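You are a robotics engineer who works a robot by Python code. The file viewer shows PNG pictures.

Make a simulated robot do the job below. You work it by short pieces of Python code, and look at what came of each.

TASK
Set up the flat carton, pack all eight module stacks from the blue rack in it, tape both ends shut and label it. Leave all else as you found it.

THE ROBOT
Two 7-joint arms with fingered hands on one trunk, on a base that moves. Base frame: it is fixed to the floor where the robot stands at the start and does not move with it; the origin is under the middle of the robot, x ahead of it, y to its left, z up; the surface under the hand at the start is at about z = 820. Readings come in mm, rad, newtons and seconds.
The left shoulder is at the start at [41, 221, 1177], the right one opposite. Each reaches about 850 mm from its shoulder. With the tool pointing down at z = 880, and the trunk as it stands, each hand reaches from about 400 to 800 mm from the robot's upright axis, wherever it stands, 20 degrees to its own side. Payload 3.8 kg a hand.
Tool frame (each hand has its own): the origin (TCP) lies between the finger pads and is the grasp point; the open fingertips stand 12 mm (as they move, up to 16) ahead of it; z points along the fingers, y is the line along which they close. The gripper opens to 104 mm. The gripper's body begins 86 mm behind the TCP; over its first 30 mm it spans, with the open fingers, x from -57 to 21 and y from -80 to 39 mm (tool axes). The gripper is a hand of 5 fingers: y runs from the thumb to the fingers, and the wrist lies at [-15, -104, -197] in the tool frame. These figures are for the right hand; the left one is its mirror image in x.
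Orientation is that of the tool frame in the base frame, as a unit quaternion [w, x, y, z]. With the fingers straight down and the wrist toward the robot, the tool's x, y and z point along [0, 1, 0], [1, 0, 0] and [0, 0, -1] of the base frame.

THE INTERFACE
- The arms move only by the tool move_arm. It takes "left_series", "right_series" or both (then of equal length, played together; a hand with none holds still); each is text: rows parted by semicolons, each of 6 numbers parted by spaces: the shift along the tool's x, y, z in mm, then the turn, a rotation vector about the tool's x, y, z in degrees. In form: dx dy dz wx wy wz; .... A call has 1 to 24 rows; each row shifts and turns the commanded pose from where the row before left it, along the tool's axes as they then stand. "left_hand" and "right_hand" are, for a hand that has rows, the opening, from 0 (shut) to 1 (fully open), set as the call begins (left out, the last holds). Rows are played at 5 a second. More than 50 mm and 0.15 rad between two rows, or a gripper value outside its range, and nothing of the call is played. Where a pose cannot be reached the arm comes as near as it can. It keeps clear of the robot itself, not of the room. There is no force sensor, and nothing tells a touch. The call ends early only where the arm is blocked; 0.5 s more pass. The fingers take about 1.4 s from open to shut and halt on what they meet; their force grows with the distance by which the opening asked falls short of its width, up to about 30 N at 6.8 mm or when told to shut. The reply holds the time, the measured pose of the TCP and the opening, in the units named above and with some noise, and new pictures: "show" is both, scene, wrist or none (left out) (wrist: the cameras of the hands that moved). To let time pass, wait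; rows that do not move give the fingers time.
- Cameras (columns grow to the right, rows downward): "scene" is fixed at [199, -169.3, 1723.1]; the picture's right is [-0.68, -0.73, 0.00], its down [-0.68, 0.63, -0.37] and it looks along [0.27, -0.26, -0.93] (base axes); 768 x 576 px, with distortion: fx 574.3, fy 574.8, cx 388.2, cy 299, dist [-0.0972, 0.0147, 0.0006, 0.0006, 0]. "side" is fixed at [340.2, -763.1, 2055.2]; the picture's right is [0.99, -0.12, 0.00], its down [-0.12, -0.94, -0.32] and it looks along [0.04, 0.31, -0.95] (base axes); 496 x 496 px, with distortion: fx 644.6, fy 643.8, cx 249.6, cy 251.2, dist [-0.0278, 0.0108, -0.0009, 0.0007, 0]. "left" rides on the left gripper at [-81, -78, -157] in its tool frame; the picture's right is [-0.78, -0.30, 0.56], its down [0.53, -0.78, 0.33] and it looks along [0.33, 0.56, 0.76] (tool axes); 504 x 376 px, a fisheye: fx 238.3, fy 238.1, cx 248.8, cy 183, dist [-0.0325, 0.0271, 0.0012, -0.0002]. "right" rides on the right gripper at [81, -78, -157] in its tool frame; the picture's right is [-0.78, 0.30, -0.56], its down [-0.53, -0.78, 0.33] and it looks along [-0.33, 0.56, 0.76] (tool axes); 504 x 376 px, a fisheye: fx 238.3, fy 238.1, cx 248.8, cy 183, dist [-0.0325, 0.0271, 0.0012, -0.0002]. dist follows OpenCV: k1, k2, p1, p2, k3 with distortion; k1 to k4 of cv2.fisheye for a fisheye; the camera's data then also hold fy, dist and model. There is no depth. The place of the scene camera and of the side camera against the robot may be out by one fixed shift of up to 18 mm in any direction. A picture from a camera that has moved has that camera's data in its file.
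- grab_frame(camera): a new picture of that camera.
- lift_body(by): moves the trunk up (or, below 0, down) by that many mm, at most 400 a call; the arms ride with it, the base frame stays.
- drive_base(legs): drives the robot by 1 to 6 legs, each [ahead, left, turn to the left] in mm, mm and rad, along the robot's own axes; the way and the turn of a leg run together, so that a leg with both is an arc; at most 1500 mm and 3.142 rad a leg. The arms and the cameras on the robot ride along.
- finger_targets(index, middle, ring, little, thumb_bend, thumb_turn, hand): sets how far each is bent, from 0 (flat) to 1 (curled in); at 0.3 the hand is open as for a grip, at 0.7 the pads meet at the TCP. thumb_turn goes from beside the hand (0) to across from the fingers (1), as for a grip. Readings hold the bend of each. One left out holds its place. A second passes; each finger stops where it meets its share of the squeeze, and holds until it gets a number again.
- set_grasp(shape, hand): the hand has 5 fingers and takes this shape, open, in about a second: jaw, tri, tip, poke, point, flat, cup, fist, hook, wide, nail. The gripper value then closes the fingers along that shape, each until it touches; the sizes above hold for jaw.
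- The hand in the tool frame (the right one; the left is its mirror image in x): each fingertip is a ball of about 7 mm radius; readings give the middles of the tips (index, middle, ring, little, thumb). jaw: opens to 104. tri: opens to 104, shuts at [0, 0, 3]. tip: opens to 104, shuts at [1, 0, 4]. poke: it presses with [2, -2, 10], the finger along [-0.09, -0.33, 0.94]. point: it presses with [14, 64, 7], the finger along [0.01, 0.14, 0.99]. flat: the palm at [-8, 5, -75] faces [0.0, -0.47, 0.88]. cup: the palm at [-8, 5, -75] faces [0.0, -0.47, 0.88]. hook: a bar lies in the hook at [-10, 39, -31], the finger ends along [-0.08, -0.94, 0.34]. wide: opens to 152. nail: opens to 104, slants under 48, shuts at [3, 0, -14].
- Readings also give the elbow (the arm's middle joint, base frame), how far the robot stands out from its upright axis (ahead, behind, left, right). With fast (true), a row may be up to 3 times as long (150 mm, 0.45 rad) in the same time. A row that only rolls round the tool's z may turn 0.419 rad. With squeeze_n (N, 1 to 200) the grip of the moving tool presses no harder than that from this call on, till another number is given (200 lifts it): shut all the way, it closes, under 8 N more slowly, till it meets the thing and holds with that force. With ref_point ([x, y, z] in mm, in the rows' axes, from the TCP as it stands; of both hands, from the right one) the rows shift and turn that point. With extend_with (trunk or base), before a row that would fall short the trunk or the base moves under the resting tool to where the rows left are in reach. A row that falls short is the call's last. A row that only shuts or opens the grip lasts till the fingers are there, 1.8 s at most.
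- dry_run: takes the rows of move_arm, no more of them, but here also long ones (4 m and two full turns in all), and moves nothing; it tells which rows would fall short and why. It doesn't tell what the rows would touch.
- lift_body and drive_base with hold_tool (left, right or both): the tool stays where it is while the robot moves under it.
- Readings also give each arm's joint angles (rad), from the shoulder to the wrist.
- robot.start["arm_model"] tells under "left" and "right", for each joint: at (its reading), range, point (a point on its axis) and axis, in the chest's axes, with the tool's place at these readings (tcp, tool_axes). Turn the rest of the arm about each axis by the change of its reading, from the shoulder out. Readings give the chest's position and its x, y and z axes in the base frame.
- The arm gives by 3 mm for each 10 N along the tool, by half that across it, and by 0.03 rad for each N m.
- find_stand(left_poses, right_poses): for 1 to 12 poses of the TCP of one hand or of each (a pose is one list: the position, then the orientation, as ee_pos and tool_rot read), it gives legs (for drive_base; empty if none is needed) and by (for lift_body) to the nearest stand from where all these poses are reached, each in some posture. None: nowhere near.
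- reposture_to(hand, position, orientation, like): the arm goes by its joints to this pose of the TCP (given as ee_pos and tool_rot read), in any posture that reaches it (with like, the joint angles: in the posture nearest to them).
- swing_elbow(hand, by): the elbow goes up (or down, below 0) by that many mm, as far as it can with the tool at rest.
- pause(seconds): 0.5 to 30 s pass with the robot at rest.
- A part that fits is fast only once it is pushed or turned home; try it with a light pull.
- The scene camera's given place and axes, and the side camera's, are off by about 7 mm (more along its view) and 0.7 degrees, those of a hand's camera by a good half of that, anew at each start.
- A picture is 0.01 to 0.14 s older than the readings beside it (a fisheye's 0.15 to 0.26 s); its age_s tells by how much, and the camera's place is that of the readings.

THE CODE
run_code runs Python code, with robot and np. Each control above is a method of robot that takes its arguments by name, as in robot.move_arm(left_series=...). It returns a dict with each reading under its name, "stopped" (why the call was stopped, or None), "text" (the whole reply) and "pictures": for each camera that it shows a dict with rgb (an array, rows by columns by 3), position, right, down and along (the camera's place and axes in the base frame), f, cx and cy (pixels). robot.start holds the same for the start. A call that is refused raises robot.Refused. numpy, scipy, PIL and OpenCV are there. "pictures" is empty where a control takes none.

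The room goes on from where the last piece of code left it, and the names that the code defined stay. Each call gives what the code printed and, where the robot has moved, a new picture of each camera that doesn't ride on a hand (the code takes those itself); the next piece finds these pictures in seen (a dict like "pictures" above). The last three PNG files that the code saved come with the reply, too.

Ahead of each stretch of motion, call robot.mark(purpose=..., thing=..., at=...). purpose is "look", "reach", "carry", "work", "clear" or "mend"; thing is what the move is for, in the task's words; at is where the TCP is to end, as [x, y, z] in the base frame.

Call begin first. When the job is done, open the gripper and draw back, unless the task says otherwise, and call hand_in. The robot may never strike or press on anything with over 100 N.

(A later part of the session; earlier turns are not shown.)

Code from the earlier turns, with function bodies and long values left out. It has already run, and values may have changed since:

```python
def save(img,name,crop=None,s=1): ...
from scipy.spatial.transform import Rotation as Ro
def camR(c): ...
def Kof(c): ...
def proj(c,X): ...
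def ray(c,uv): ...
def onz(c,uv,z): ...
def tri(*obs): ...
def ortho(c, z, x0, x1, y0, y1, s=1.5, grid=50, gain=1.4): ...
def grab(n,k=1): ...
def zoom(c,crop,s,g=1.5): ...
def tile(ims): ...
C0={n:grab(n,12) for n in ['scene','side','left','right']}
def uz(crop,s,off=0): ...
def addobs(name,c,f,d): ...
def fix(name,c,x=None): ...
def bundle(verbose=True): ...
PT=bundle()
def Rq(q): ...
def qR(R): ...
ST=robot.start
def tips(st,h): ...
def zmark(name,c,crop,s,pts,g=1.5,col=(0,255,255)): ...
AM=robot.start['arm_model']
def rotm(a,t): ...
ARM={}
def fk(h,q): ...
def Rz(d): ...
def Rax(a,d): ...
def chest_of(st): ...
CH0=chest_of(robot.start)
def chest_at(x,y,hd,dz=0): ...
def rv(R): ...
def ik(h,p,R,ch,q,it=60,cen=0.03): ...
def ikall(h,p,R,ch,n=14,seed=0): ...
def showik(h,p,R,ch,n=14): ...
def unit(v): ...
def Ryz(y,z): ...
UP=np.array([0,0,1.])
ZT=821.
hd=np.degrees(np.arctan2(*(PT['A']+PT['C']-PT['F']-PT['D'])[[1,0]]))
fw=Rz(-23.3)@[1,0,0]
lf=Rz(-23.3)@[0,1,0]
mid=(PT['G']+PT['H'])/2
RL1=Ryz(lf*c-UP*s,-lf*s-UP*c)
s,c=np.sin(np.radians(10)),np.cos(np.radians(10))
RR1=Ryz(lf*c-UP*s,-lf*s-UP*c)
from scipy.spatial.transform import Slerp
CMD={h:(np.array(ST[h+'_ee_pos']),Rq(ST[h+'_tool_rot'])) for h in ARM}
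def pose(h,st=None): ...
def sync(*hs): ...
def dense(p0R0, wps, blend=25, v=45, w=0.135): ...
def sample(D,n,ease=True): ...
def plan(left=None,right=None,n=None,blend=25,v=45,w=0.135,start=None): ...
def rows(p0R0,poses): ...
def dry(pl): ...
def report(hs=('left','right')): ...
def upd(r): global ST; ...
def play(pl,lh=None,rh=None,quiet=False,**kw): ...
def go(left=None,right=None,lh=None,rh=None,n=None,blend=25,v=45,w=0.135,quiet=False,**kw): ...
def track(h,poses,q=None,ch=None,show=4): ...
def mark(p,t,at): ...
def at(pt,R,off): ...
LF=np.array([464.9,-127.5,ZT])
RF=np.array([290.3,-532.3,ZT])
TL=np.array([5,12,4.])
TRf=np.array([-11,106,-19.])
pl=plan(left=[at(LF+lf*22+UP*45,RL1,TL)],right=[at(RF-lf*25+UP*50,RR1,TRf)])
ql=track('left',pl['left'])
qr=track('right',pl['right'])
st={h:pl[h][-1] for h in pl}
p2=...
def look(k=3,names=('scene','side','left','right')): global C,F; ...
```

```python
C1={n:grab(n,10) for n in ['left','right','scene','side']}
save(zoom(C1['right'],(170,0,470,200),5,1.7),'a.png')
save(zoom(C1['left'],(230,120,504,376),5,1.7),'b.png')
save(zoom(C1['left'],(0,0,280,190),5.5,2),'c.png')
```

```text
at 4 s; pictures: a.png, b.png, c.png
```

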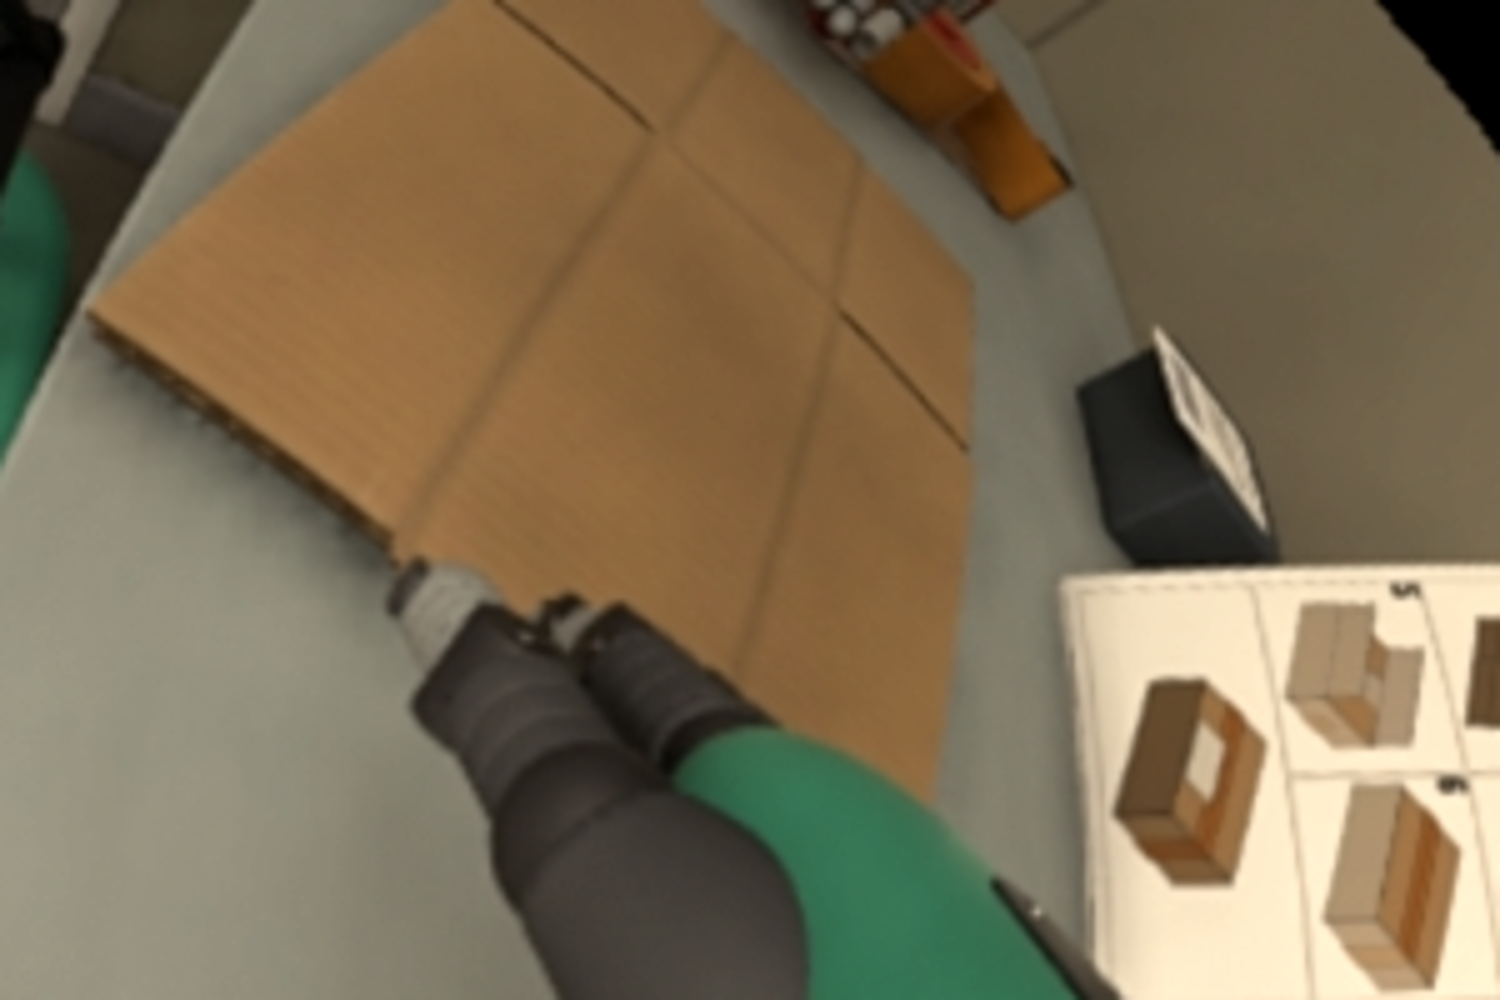

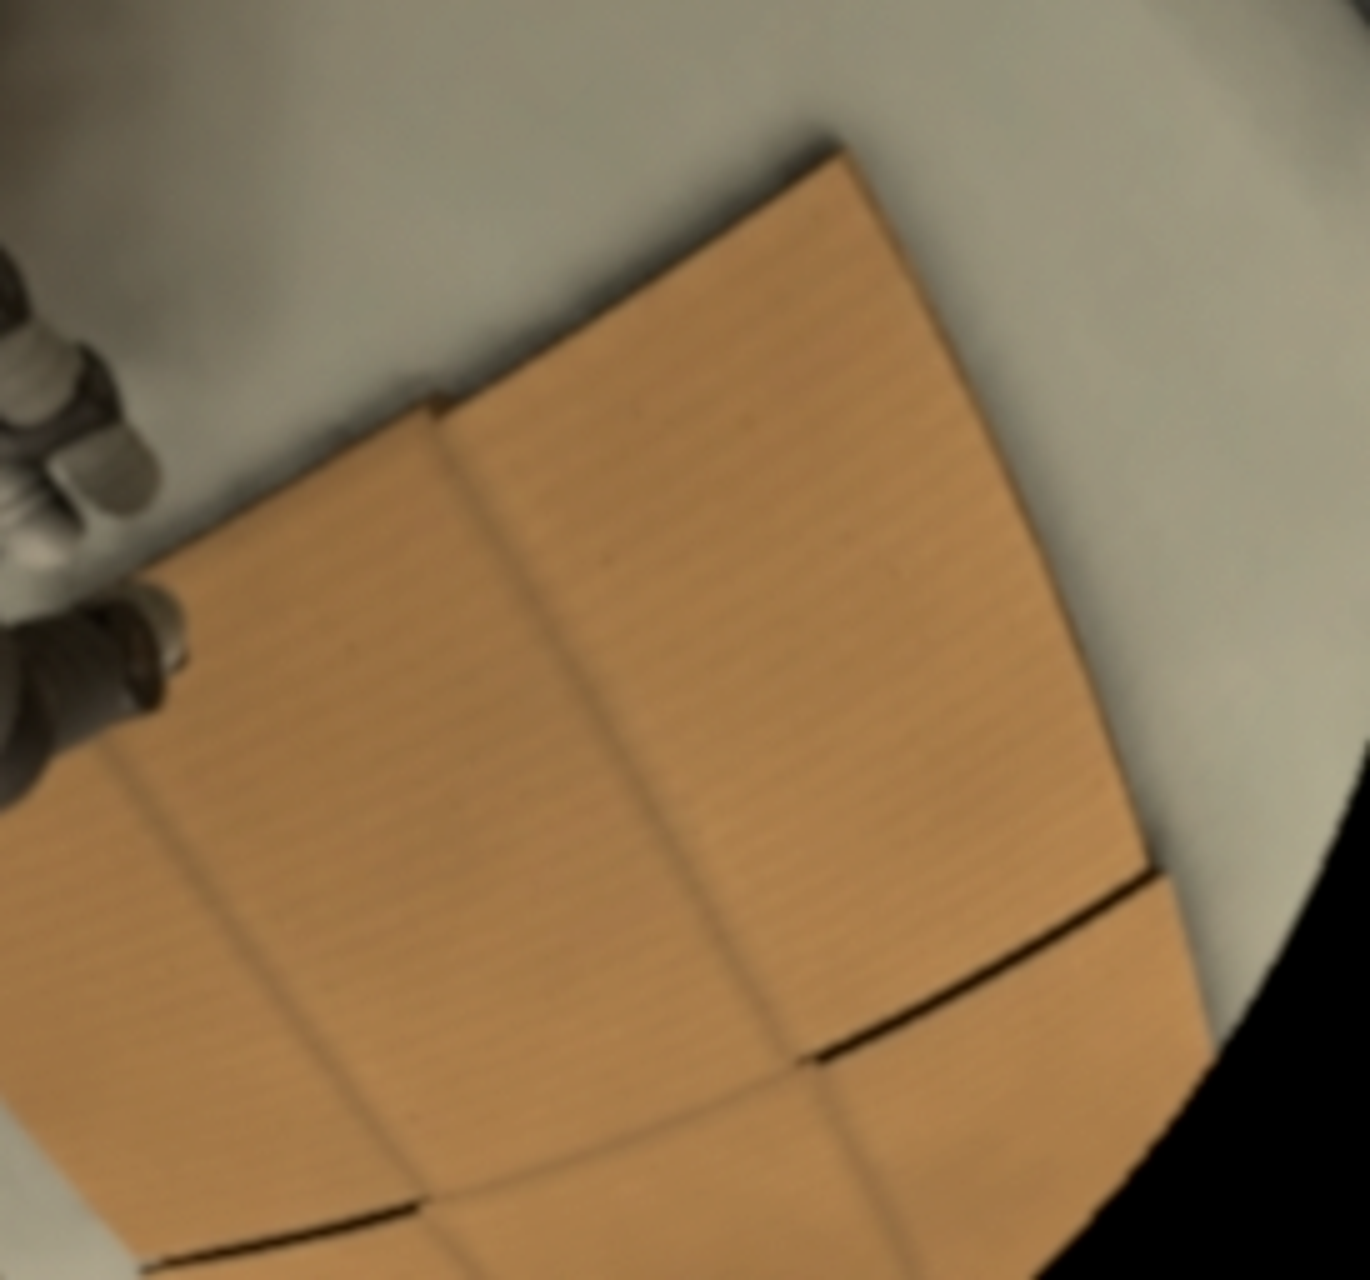

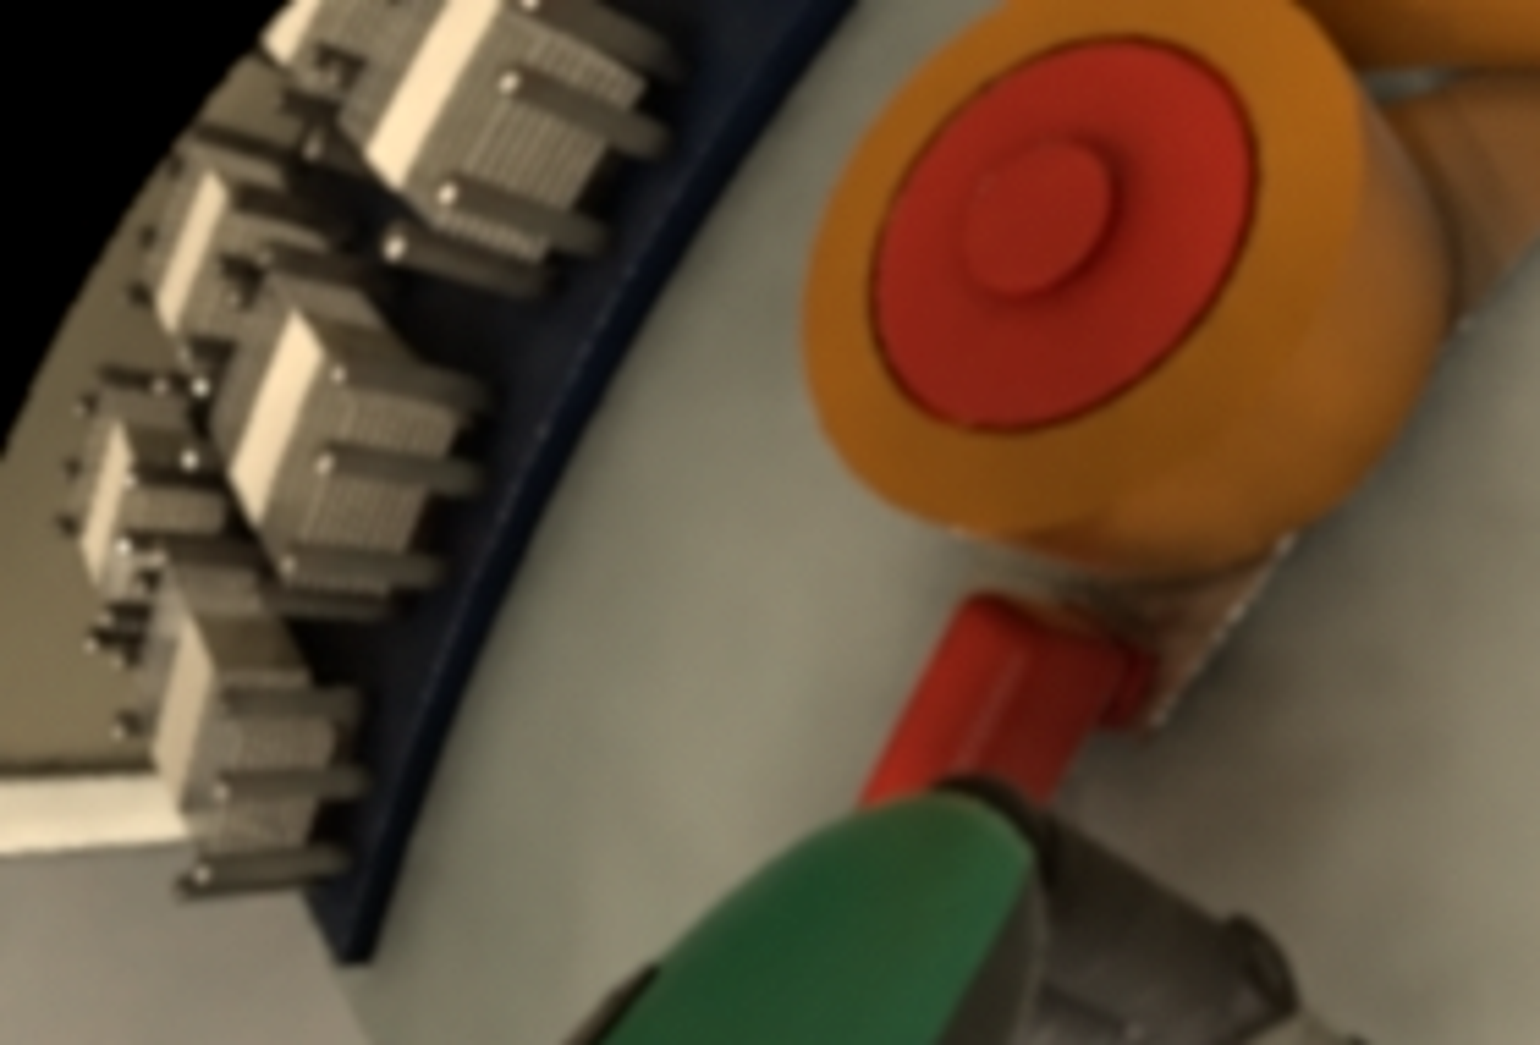

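```python
addobs('right',C1['right'],uz((170,0),5),dict(D=(88,312),H=(659,135),G=(836,305),B=(972,454),A=(974,283),I=(864,152),c1=(1059,580),n5=(1406,590),n6=(1453,785),l4=(1157,325),s1=(1076,386),L=(395,545)))
addobs('left',C1['left'],uz((230,120),5),dict(A=(844,149),I=(434,410),B=(1163,870),G=(812,1062),H=(422,1205),E=(140,1270)))
addobs('left',C1['left'],uz((0,0),5.5),dict(knob=(1037,217)))
addobs('side',C0['side'],uz((125,125),5.4),dict(L=(305,1170)))
PT=bundle()
for k,v in PT.items(): print(k,v)
```

```text
rms 0.6675539549419135 max 4.296563741387899
scene [-4.15, 6.36, -4.96, 0.12, 0.56, -0.24]
side [-0.28, 9.87, -0.79, -0.31, -0.41, -0.29]
left [-1.78, -0.81, 4.22, -0.61, 0.22, -0.23]
right [1.47, -2.92, -2.46, 0.11, -0.58, -0.3]
A [ 595.9 -186.1  828.6]
B [ 525.1 -348.7  834.3]
C [ 424.4 -585.5  832.4]
D [ 164.4 -471.5  833.9]
E [ 270.4 -236.6  834.5]
F [341.8 -74.9 827.7]
G [ 443.6 -312.2  834.1]
H [ 351.4 -271.8  834.1]
I [ 513.1 -148.2  827.5]
J [ 427.2 -110.4  826.2]
L [ 247.3 -508.6  832.6]
c1 [ 609.5 -372.3  825.2]
c2 [ 543.6 -788.5  827.6]
c4 [ 758.1 -395.2 1087.5]
c5 [ 796.7 -401.2  827. ]
knob [585.9  18.4 879. ]
l1 [ 789.2 -223.8  900.3]
l2 [ 775.9 -299.7  899.2]
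l3 [ 662.7 -280.   896.7]
l4 [ 676.2 -203.8  896.5]
n2 [ 719.3 -506.6 1054.8]
n3 [ 703.7 -606.  1055.5]
n4 [ 687.5 -706.4 1055.6]
n5 [ 692.5 -399.6  978.6]
n6 [ 676.1 -499.5  978.5]
red [ 636.2 -634.4  946.4]
rol [688.1 -47.6 878.8]
s1 [ 713.2 -189.7  825.3]
s2 [ 692.5 -305.5  825.3]
at 4 s; pictures: none, as the robot has not moved
```

```python
MOUNT={}
for h in ARM:
    c=robot.start['pictures'][h];p,R=pose(h,robot.start);MOUNT[h]=(R.T@(c['position']-p),camR(c)@R)
print(MOUNT['left'][0],MOUNT['right'][0])
def camtool(h,c):
    R=camR(c).T@MOUNT[h][1];return c['position']-R@MOUNT[h][0],R
def meas(h,k=6):
    o=[camtool(h,robot.grab_frame(camera=h)['pictures'][h]) for i in range(k)]
    return np.mean([x[0] for x in o],0),Ro.from_matrix(np.array([x[1] for x in o])).mean().as_matrix(),np.std([x[0] for x in o],0)
for h in ARM:
    p,R,sd=meas(h);print(h,p-CMD[h][0],sd,np.degrees(rv(R@CMD[h][1].T)))
mid=(PT['G']+PT['H'])/2;LF=mid+179.5*lf;RF=mid-261*lf;LF[2]=RF[2]=ZT=822.;print(LF,RF)
TL=np.array([3,11.6,4.]);TRf=np.array([-9.9,105.6,-20.4])
mark('reach','the folded edges of the flat carton',LF+UP*15)
go(left=[at(LF+lf*17+UP*20,RL1,TL),at(LF+lf*15+UP*6,RL1,TL)],right=[at(RF-lf*17+UP*20,RR1,TRf),at(RF-lf*15+UP*6,RR1,TRf)],n=5,blend=5)
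def tipsum():
    for h in ARM: print(h,'tips z',tips(ST,h)[:,2],'tool',ST[h+'_fingertips'])
tipsum();look(5)
save(tile([zoom(C['left'],(170,130,330,300),4.6),zoom(C['right'],(170,30,330,200),4.6)]),'a.png')
```

```text
[ -80.8  -77.  -154.8] [  82.4  -79.4 -156.5]
left [ 0.6 -0.7  0.4] [0. 0. 0.] [-0.   0.6  0. ]
right [ 1.6  2.4 -0.5] [0. 0. 0.] [0.  0.  0.1]
[ 468.5 -127.1  822. ] [ 294.2 -531.7  822. ]
left tcp [ 473.8 -123.6  838. ] err [-0.3 -2.   0.5] rot [ 0.1  0.4 -0.1] w 11.5 q [1.25, -0.02, -1.35, 1.19, 1.03, -1.67, 2.31]
right tcp [ 236.3 -640.8  826.4] err [-0.4 -0.5  0.2] rot [0.1 0.1 0. ] w 96.0 q [-0.34, 2.0, -0.83, 1.25, 0.08, 1.08, 0.69]
left tips z [828.4 828.5 830.7 840.7 842.7] tool [[-6.0, 11.4, 4.1], [10.4, 11.8, 3.9], [26.8, 13.5, 0.4], [41.1, 14.9, -12.2], [0.1, -12.7, 2.4]]
right tips z [834.4 828.1 832.2 845.8 862.2] tool [[11.9, 95.2, -24.9], [-9.9, 105.6, -20.4], [-32.5, 98.4, -23.3], [-54.0, 73.8, -32.9], [41.0, 56.9, -46.3]]
at 5 s; pictures: scene, side, a.png
```

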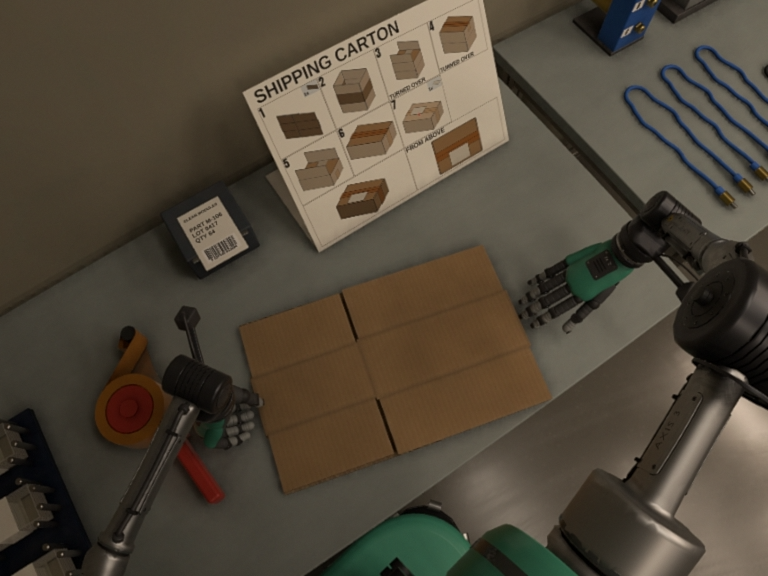

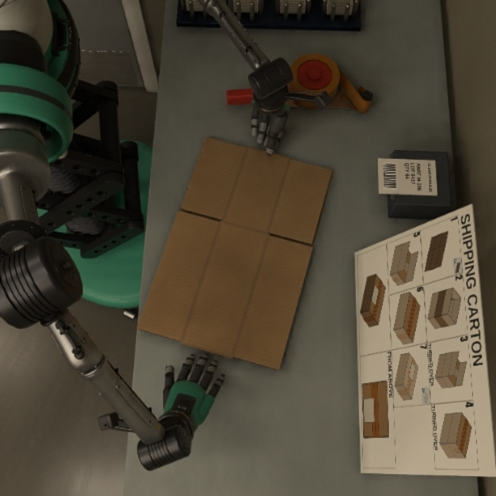

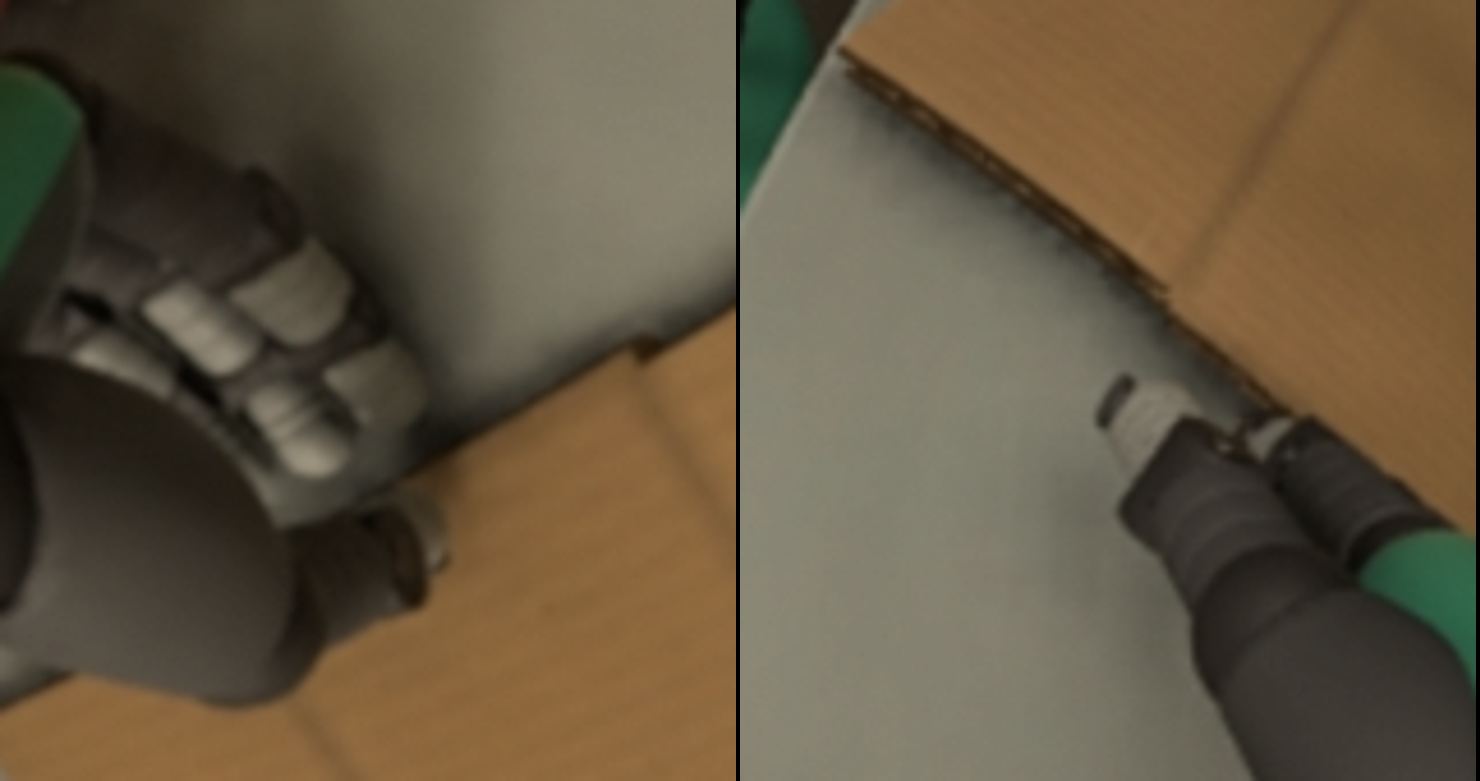

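```python
ZT=820.5;LF[2]=RF[2]=ZT
def openpose(th,pre,zr=7.5,share=1.0):
    t=np.radians(th);sh=260*(1-np.cos(t))
    l=LF+lf*(6.5-pre/2-sh*(1-share))+UP*(7+260*np.sin(t));r=RF+lf*(-7.5+pre/2+sh*share)+UP*zr
    return at(l,RL1,TL),at(r,RR1,TRf)
mark('work','open the flat carton',openpose(90,4)[0][0])
W=[openpose(0,-5,13),openpose(0,4,12)]
play({'left':[w[0] for w in W],'right':[w[1] for w in W]});tipsum()
look(4)
save(tile([zoom(C['left'],(170,130,330,300),4.6),zoom(C['right'],(170,30,330,200),4.6)]),'a.png')
```

```text
left tcp [ 470.8 -130.5  838.6] err [0.8 0.8 1.6] rot [ 0.2  0.3 -0.1] w 11.9 q [1.29, -0.04, -1.41, 1.17, 1.09, -1.64, 2.33]
right tcp [ 239.5 -631.   830.5] err [-0.9  0.6 -0.2] rot [-0.2  0.1 -0.1] w 96.0 q [-0.31, 2.03, -0.85, 1.3, 0.1, 1.05, 0.69]
left tips z [828.4 829.3 831.3 841.3 843.3] tool [[-6.6, 12.5, 4.2], [10.8, 12.8, 3.1], [26.8, 13.5, 0.4], [41.1, 14.9, -12.2], [0.1, -12.7, 2.4]]
right tips z [838.2 829.3 836.  849.8 866. ] tool [[11.9, 95.2, -24.9], [-10.2, 105.1, -17.7], [-32.5, 98.4, -23.3], [-54.0, 73.8, -32.9], [41.0, 56.9, -46.3]]
at 6 s; pictures: scene, side, a.png
```

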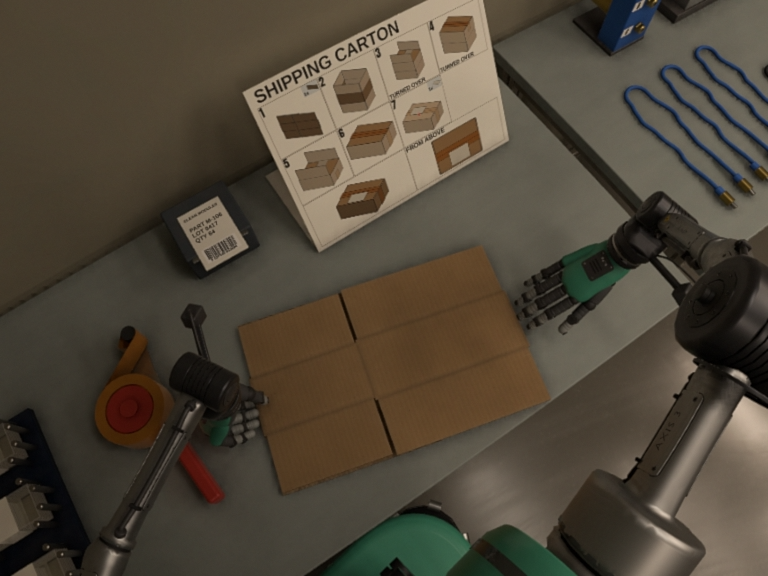

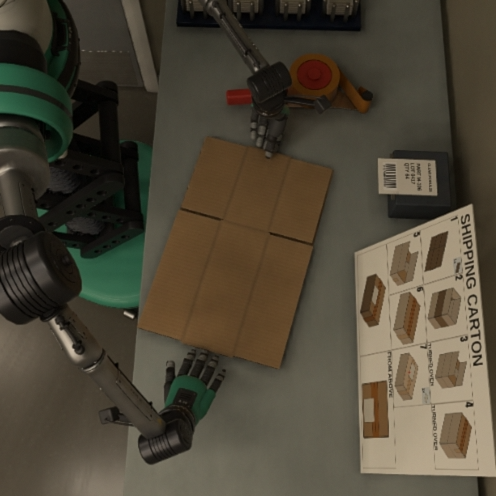

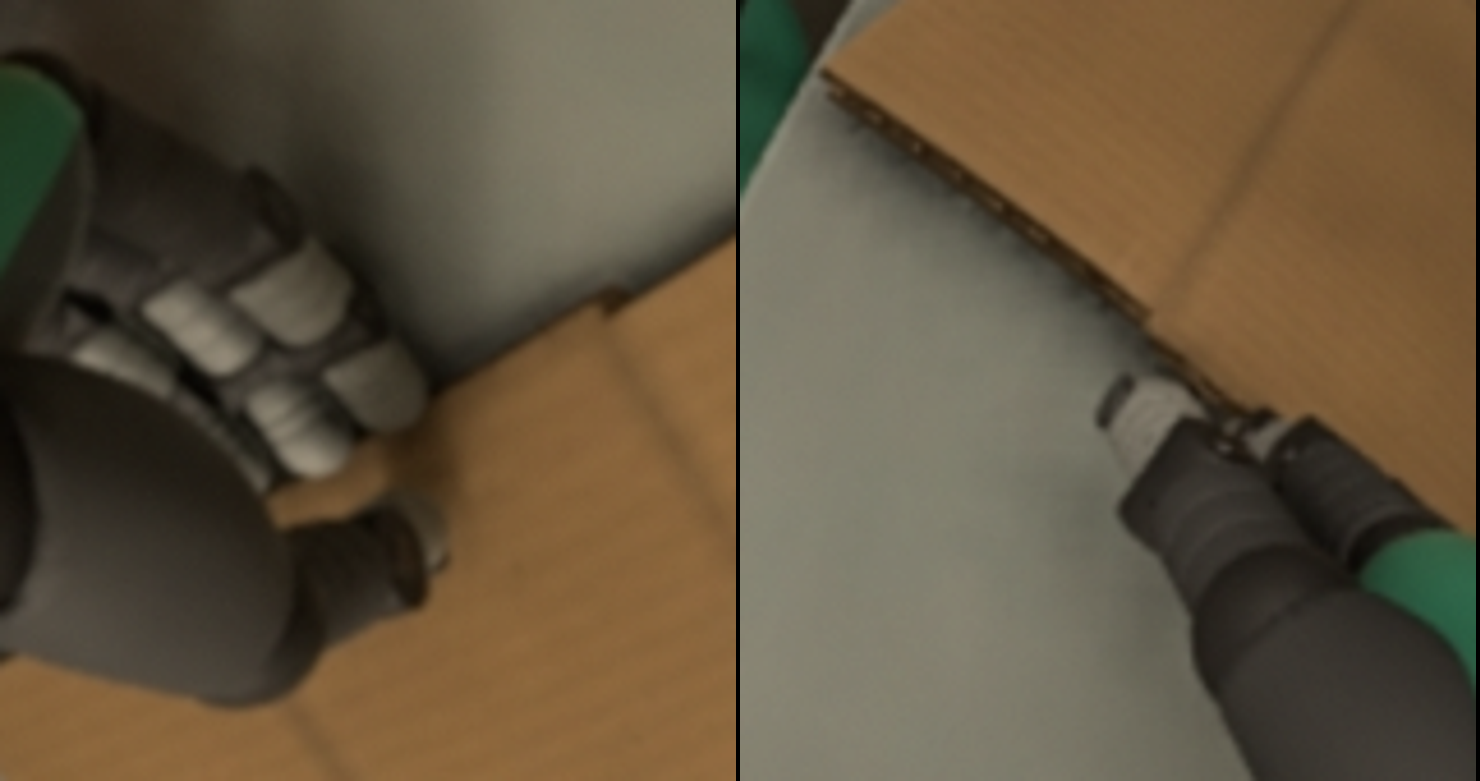

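```python
W=[openpose(1.5,6,11),openpose(3.5,6.5,9),openpose(6,6.5,8),openpose(9,6.5,8)]
play({'left':[w[0] for w in W],'right':[w[1] for w in W]});tipsum()
look(4)
save(tile([zoom(C['left'],(100,60,440,376),2.2),zoom(C['right'],(150,0,420,250),2.8)]),'a.png')
```

```text
left tcp [ 471.6 -133.4  878. ] err [ 2.1 -1.   0.3] rot [ 0.1 -0.1  0. ] w 11.1 q [1.38, -0.02, -1.42, 1.22, 1.18, -1.67, 2.37]
right tcp [ 240.4 -627.8  826.6] err [-1.8 -0.3 -0.1] rot [-0.1  0.1 -0.1] w 96.0 q [-0.32, 2.02, -0.84, 1.31, 0.09, 1.04, 0.7]
left tips z [867.9 867.1 870.5 880.5 882.7] tool [[-5.9, 10.9, 5.1], [11.3, 14.1, 4.1], [26.8, 13.5, 0.4], [41.1, 14.9, -12.2], [0.1, -12.7, 2.4]]
right tips z [834.4 825.4 832.3 846.8 862.2] tool [[11.9, 95.2, -24.9], [-11.0, 102.5, -17.0], [-32.5, 98.4, -23.3], [-53.7, 74.0, -33.7], [41.0, 56.9, -46.3]]
at 7 s; pictures: scene, side, a.png
```

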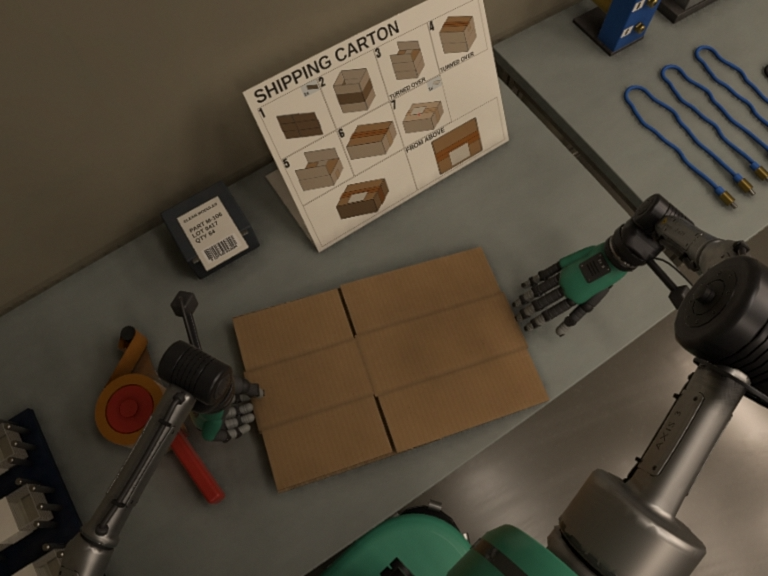

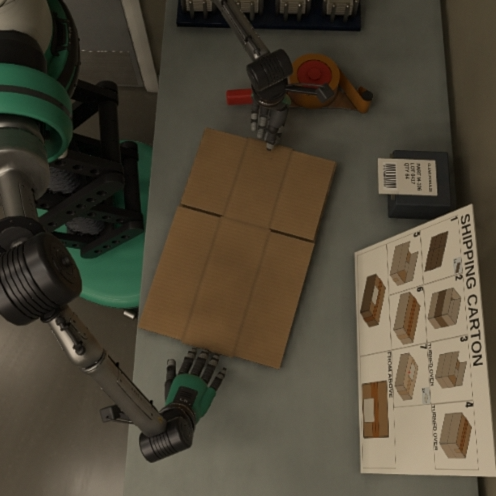

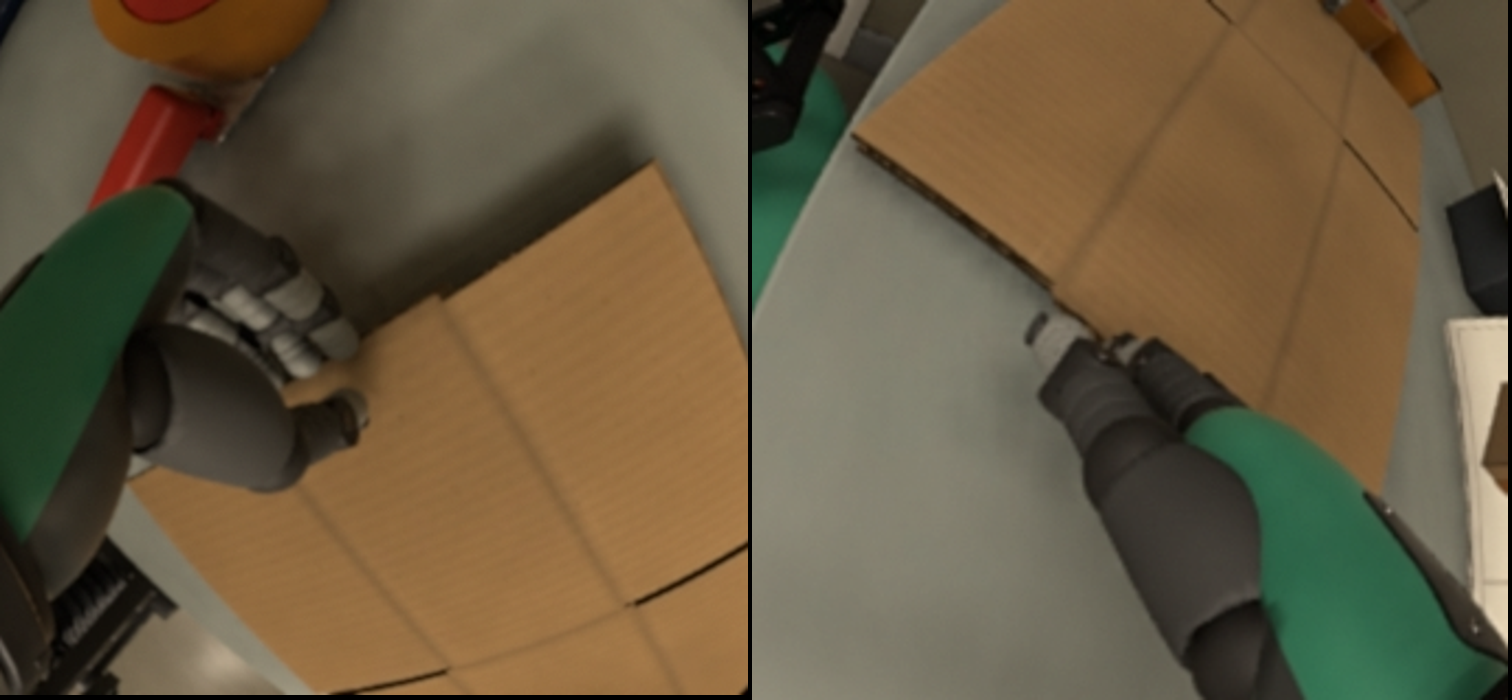

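```python
save(zoom(C['scene'],(225,230,565,505),4.4),'a.png')
save(zoom(C['side'],(125,115,345,380),5),'b.png')
save(tile([zoom(C['left'],(230,120,504,376),3),zoom(C['right'],(170,0,420,200),3)]),'c.png')
```

```text
at 7 s; pictures: a.png, b.png, c.png
```

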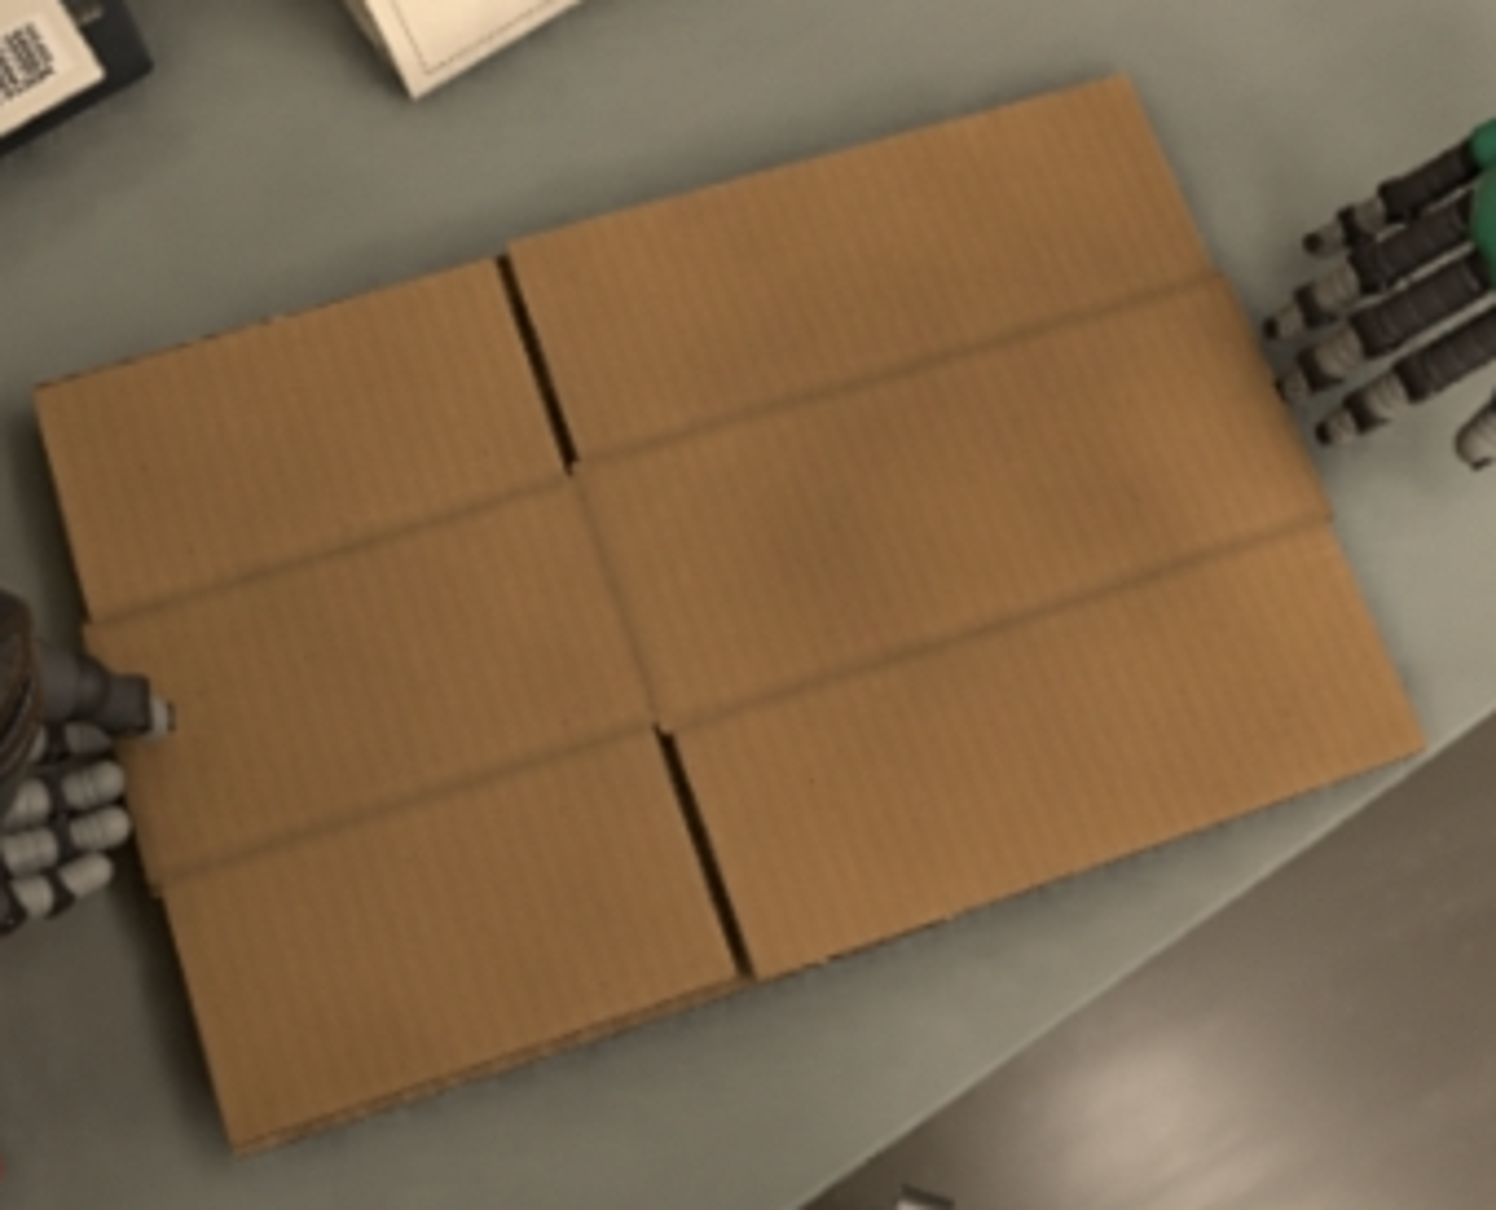

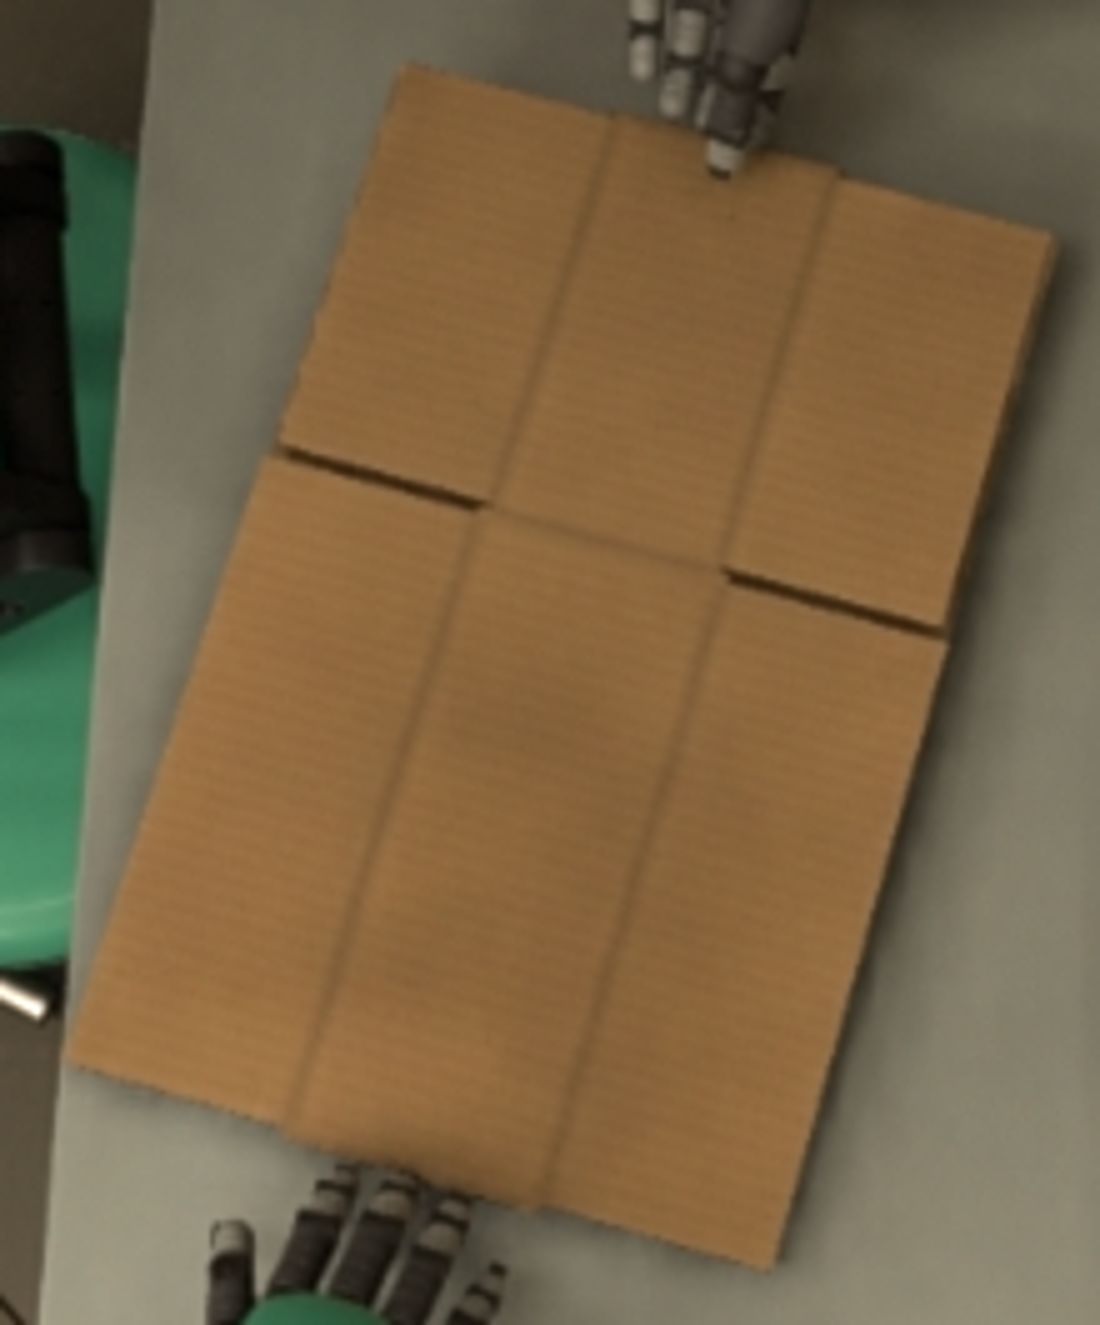

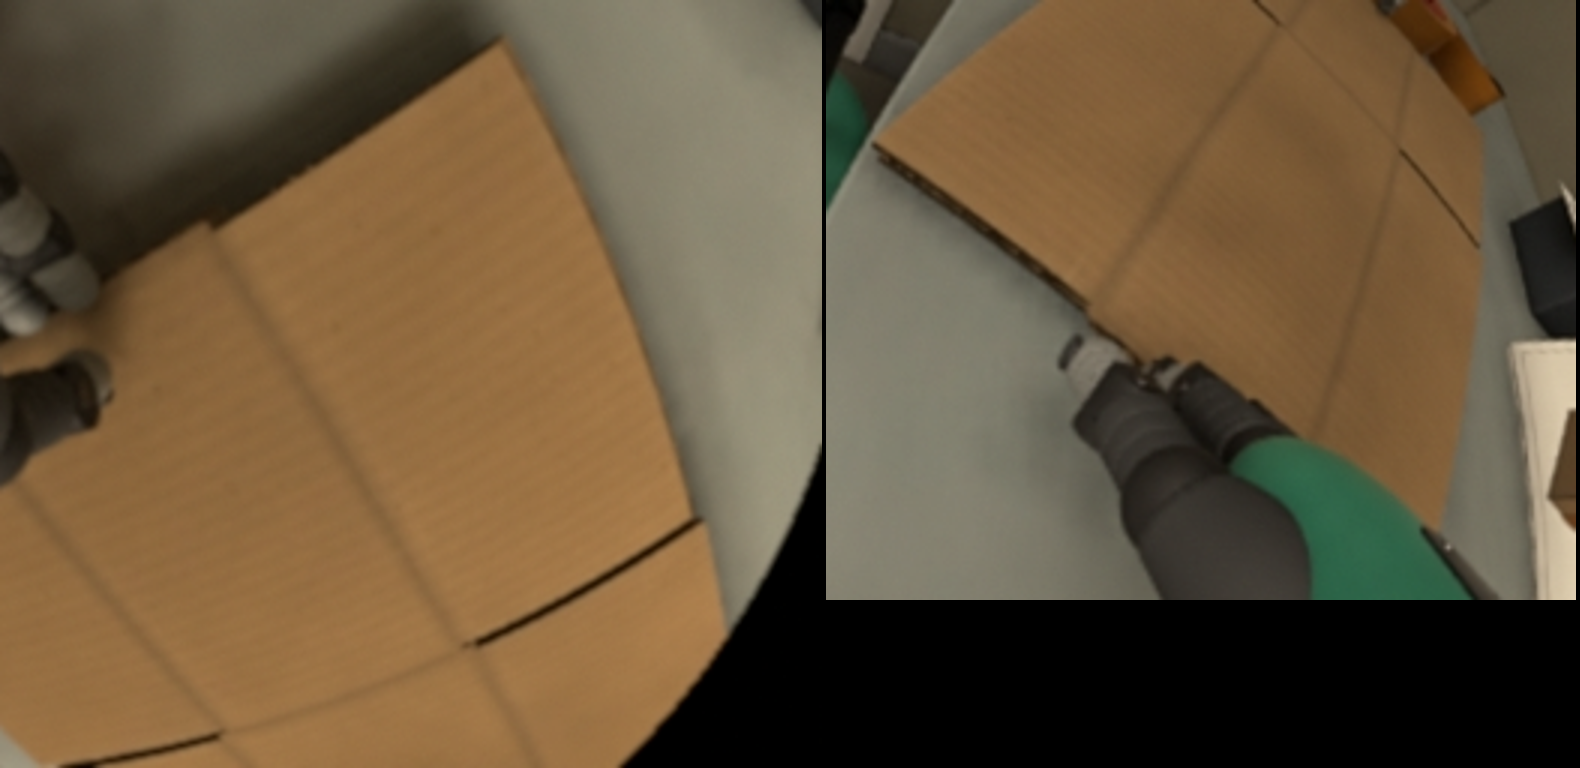

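```python
def trim(*specs):
    D={}
    for n,f,d in specs:
        for k,v in d.items(): D.setdefault(k,[]).append((F[n],f(*v)))
    out={}
    for k,o in D.items():
        if len(o)>1: X,e=tri(*o);out[k]=X;print(k,X,e)
    return out
Q=trim(('scene',uz((225,230),4.4),dict(A=(34,386),B=(502,251),C=(1126,73),D=(1425,745),G=(574,468),H=(662,728),I=(88,626),J=(158,885),K=(1218,273),L=(1334,514))),
('side',uz((125,115),5),dict(A=(1052,233),B=(946,636),C=(773,1272),D=(70,1059),G=(724,573),H=(484,508),I=(837,172),J=(615,117),K=(543,1208),L=(288,1130))),
('left',uz((230,120),3),dict(A=(502,38),I=(210,226),B=(700,521),G=(471,645),H=(220,736))),
('right',uz((170,0),3,826),dict(D=(874,145),L=(1090,305),H=(1282,26),G=(1400,148),B=(1481,248))))
l=(Q['I']+Q['J'])/2;m=(Q['G']+Q['H'])/2;r=(Q['K']+Q['L'])/2
print(np.degrees(np.arcsin(unit(l-m)[2])),np.degrees(np.arcsin(unit(m-r)[2])),np.linalg.norm(l-m),np.linalg.norm(m-r))
```

```text
A [ 597.2 -186.5  868.3] [0.8 0.1 0.7]
B [ 526.3 -348.4  856.6] [1.  1.5 0.9 1.2]
C [ 425. -584.  828.] [0.3 0.3]
D [ 167.2 -467.7  828. ] [0.9 0.6 0.3]
G [ 445.2 -311.7  856. ] [1.1 0.8 1.4 2.6]
H [ 353.5 -270.9  856.1] [0.6 0.7 1.  1.4]
I [ 514.4 -147.2  866.7] [0.4 0.3 0.6]
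J [ 427.5 -108.8  864.9] [0.1 0.1]
K [ 342.  -548.2  826.7] [0. 0.]
L [ 247.7 -506.8  830.9] [1.2 1.1 0.1]
3.133511251065824 6.025413017748607 178.58364644165007 259.7547900443508
at 7 s; pictures: none, as the robot has not moved
```

```python
W=[openpose(t,7.5,8.5) for t in (12,15,18,21,24)]
play({'left':[w[0] for w in W],'right':[w[1] for w in W]});tipsum()
look(4)
save(tile([zoom(C['left'],(100,60,440,376),2.2),zoom(C['right'],(150,0,420,250),2.8)]),'a.png')
```

```text
left tcp [ 471.9 -129.4  943.9] err [2.6 3.5 1.1] rot [ 0.4 -0.3 -0.1] w 12.8 q [1.47, -0.02, -1.33, 1.25, 1.22, -1.8, 2.38]
right tcp [ 247.1 -613.6  827. ] err [-2.9 -4.3 -0.2] rot [-0.2  0.1 -0.3] w 96.0 q [-0.3, 2.06, -0.84, 1.38, 0.1, 0.99, 0.71]
left tips z [934.5 934.2 936.4 946.4 948.5] tool [[-5.3, 11.7, 3.9], [11.2, 12.6, 3.6], [26.8, 13.5, 0.4], [41.1, 14.9, -12.2], [0.1, -12.7, 2.4]]
right tips z [834.7 824.6 832.5 847.2 862.5] tool [[11.9, 95.2, -24.9], [-10.9, 103.6, -16.2], [-32.5, 98.4, -23.3], [-54.2, 73.8, -33.8], [41.0, 56.9, -46.3]]
at 9 s; pictures: scene, side, a.png
```

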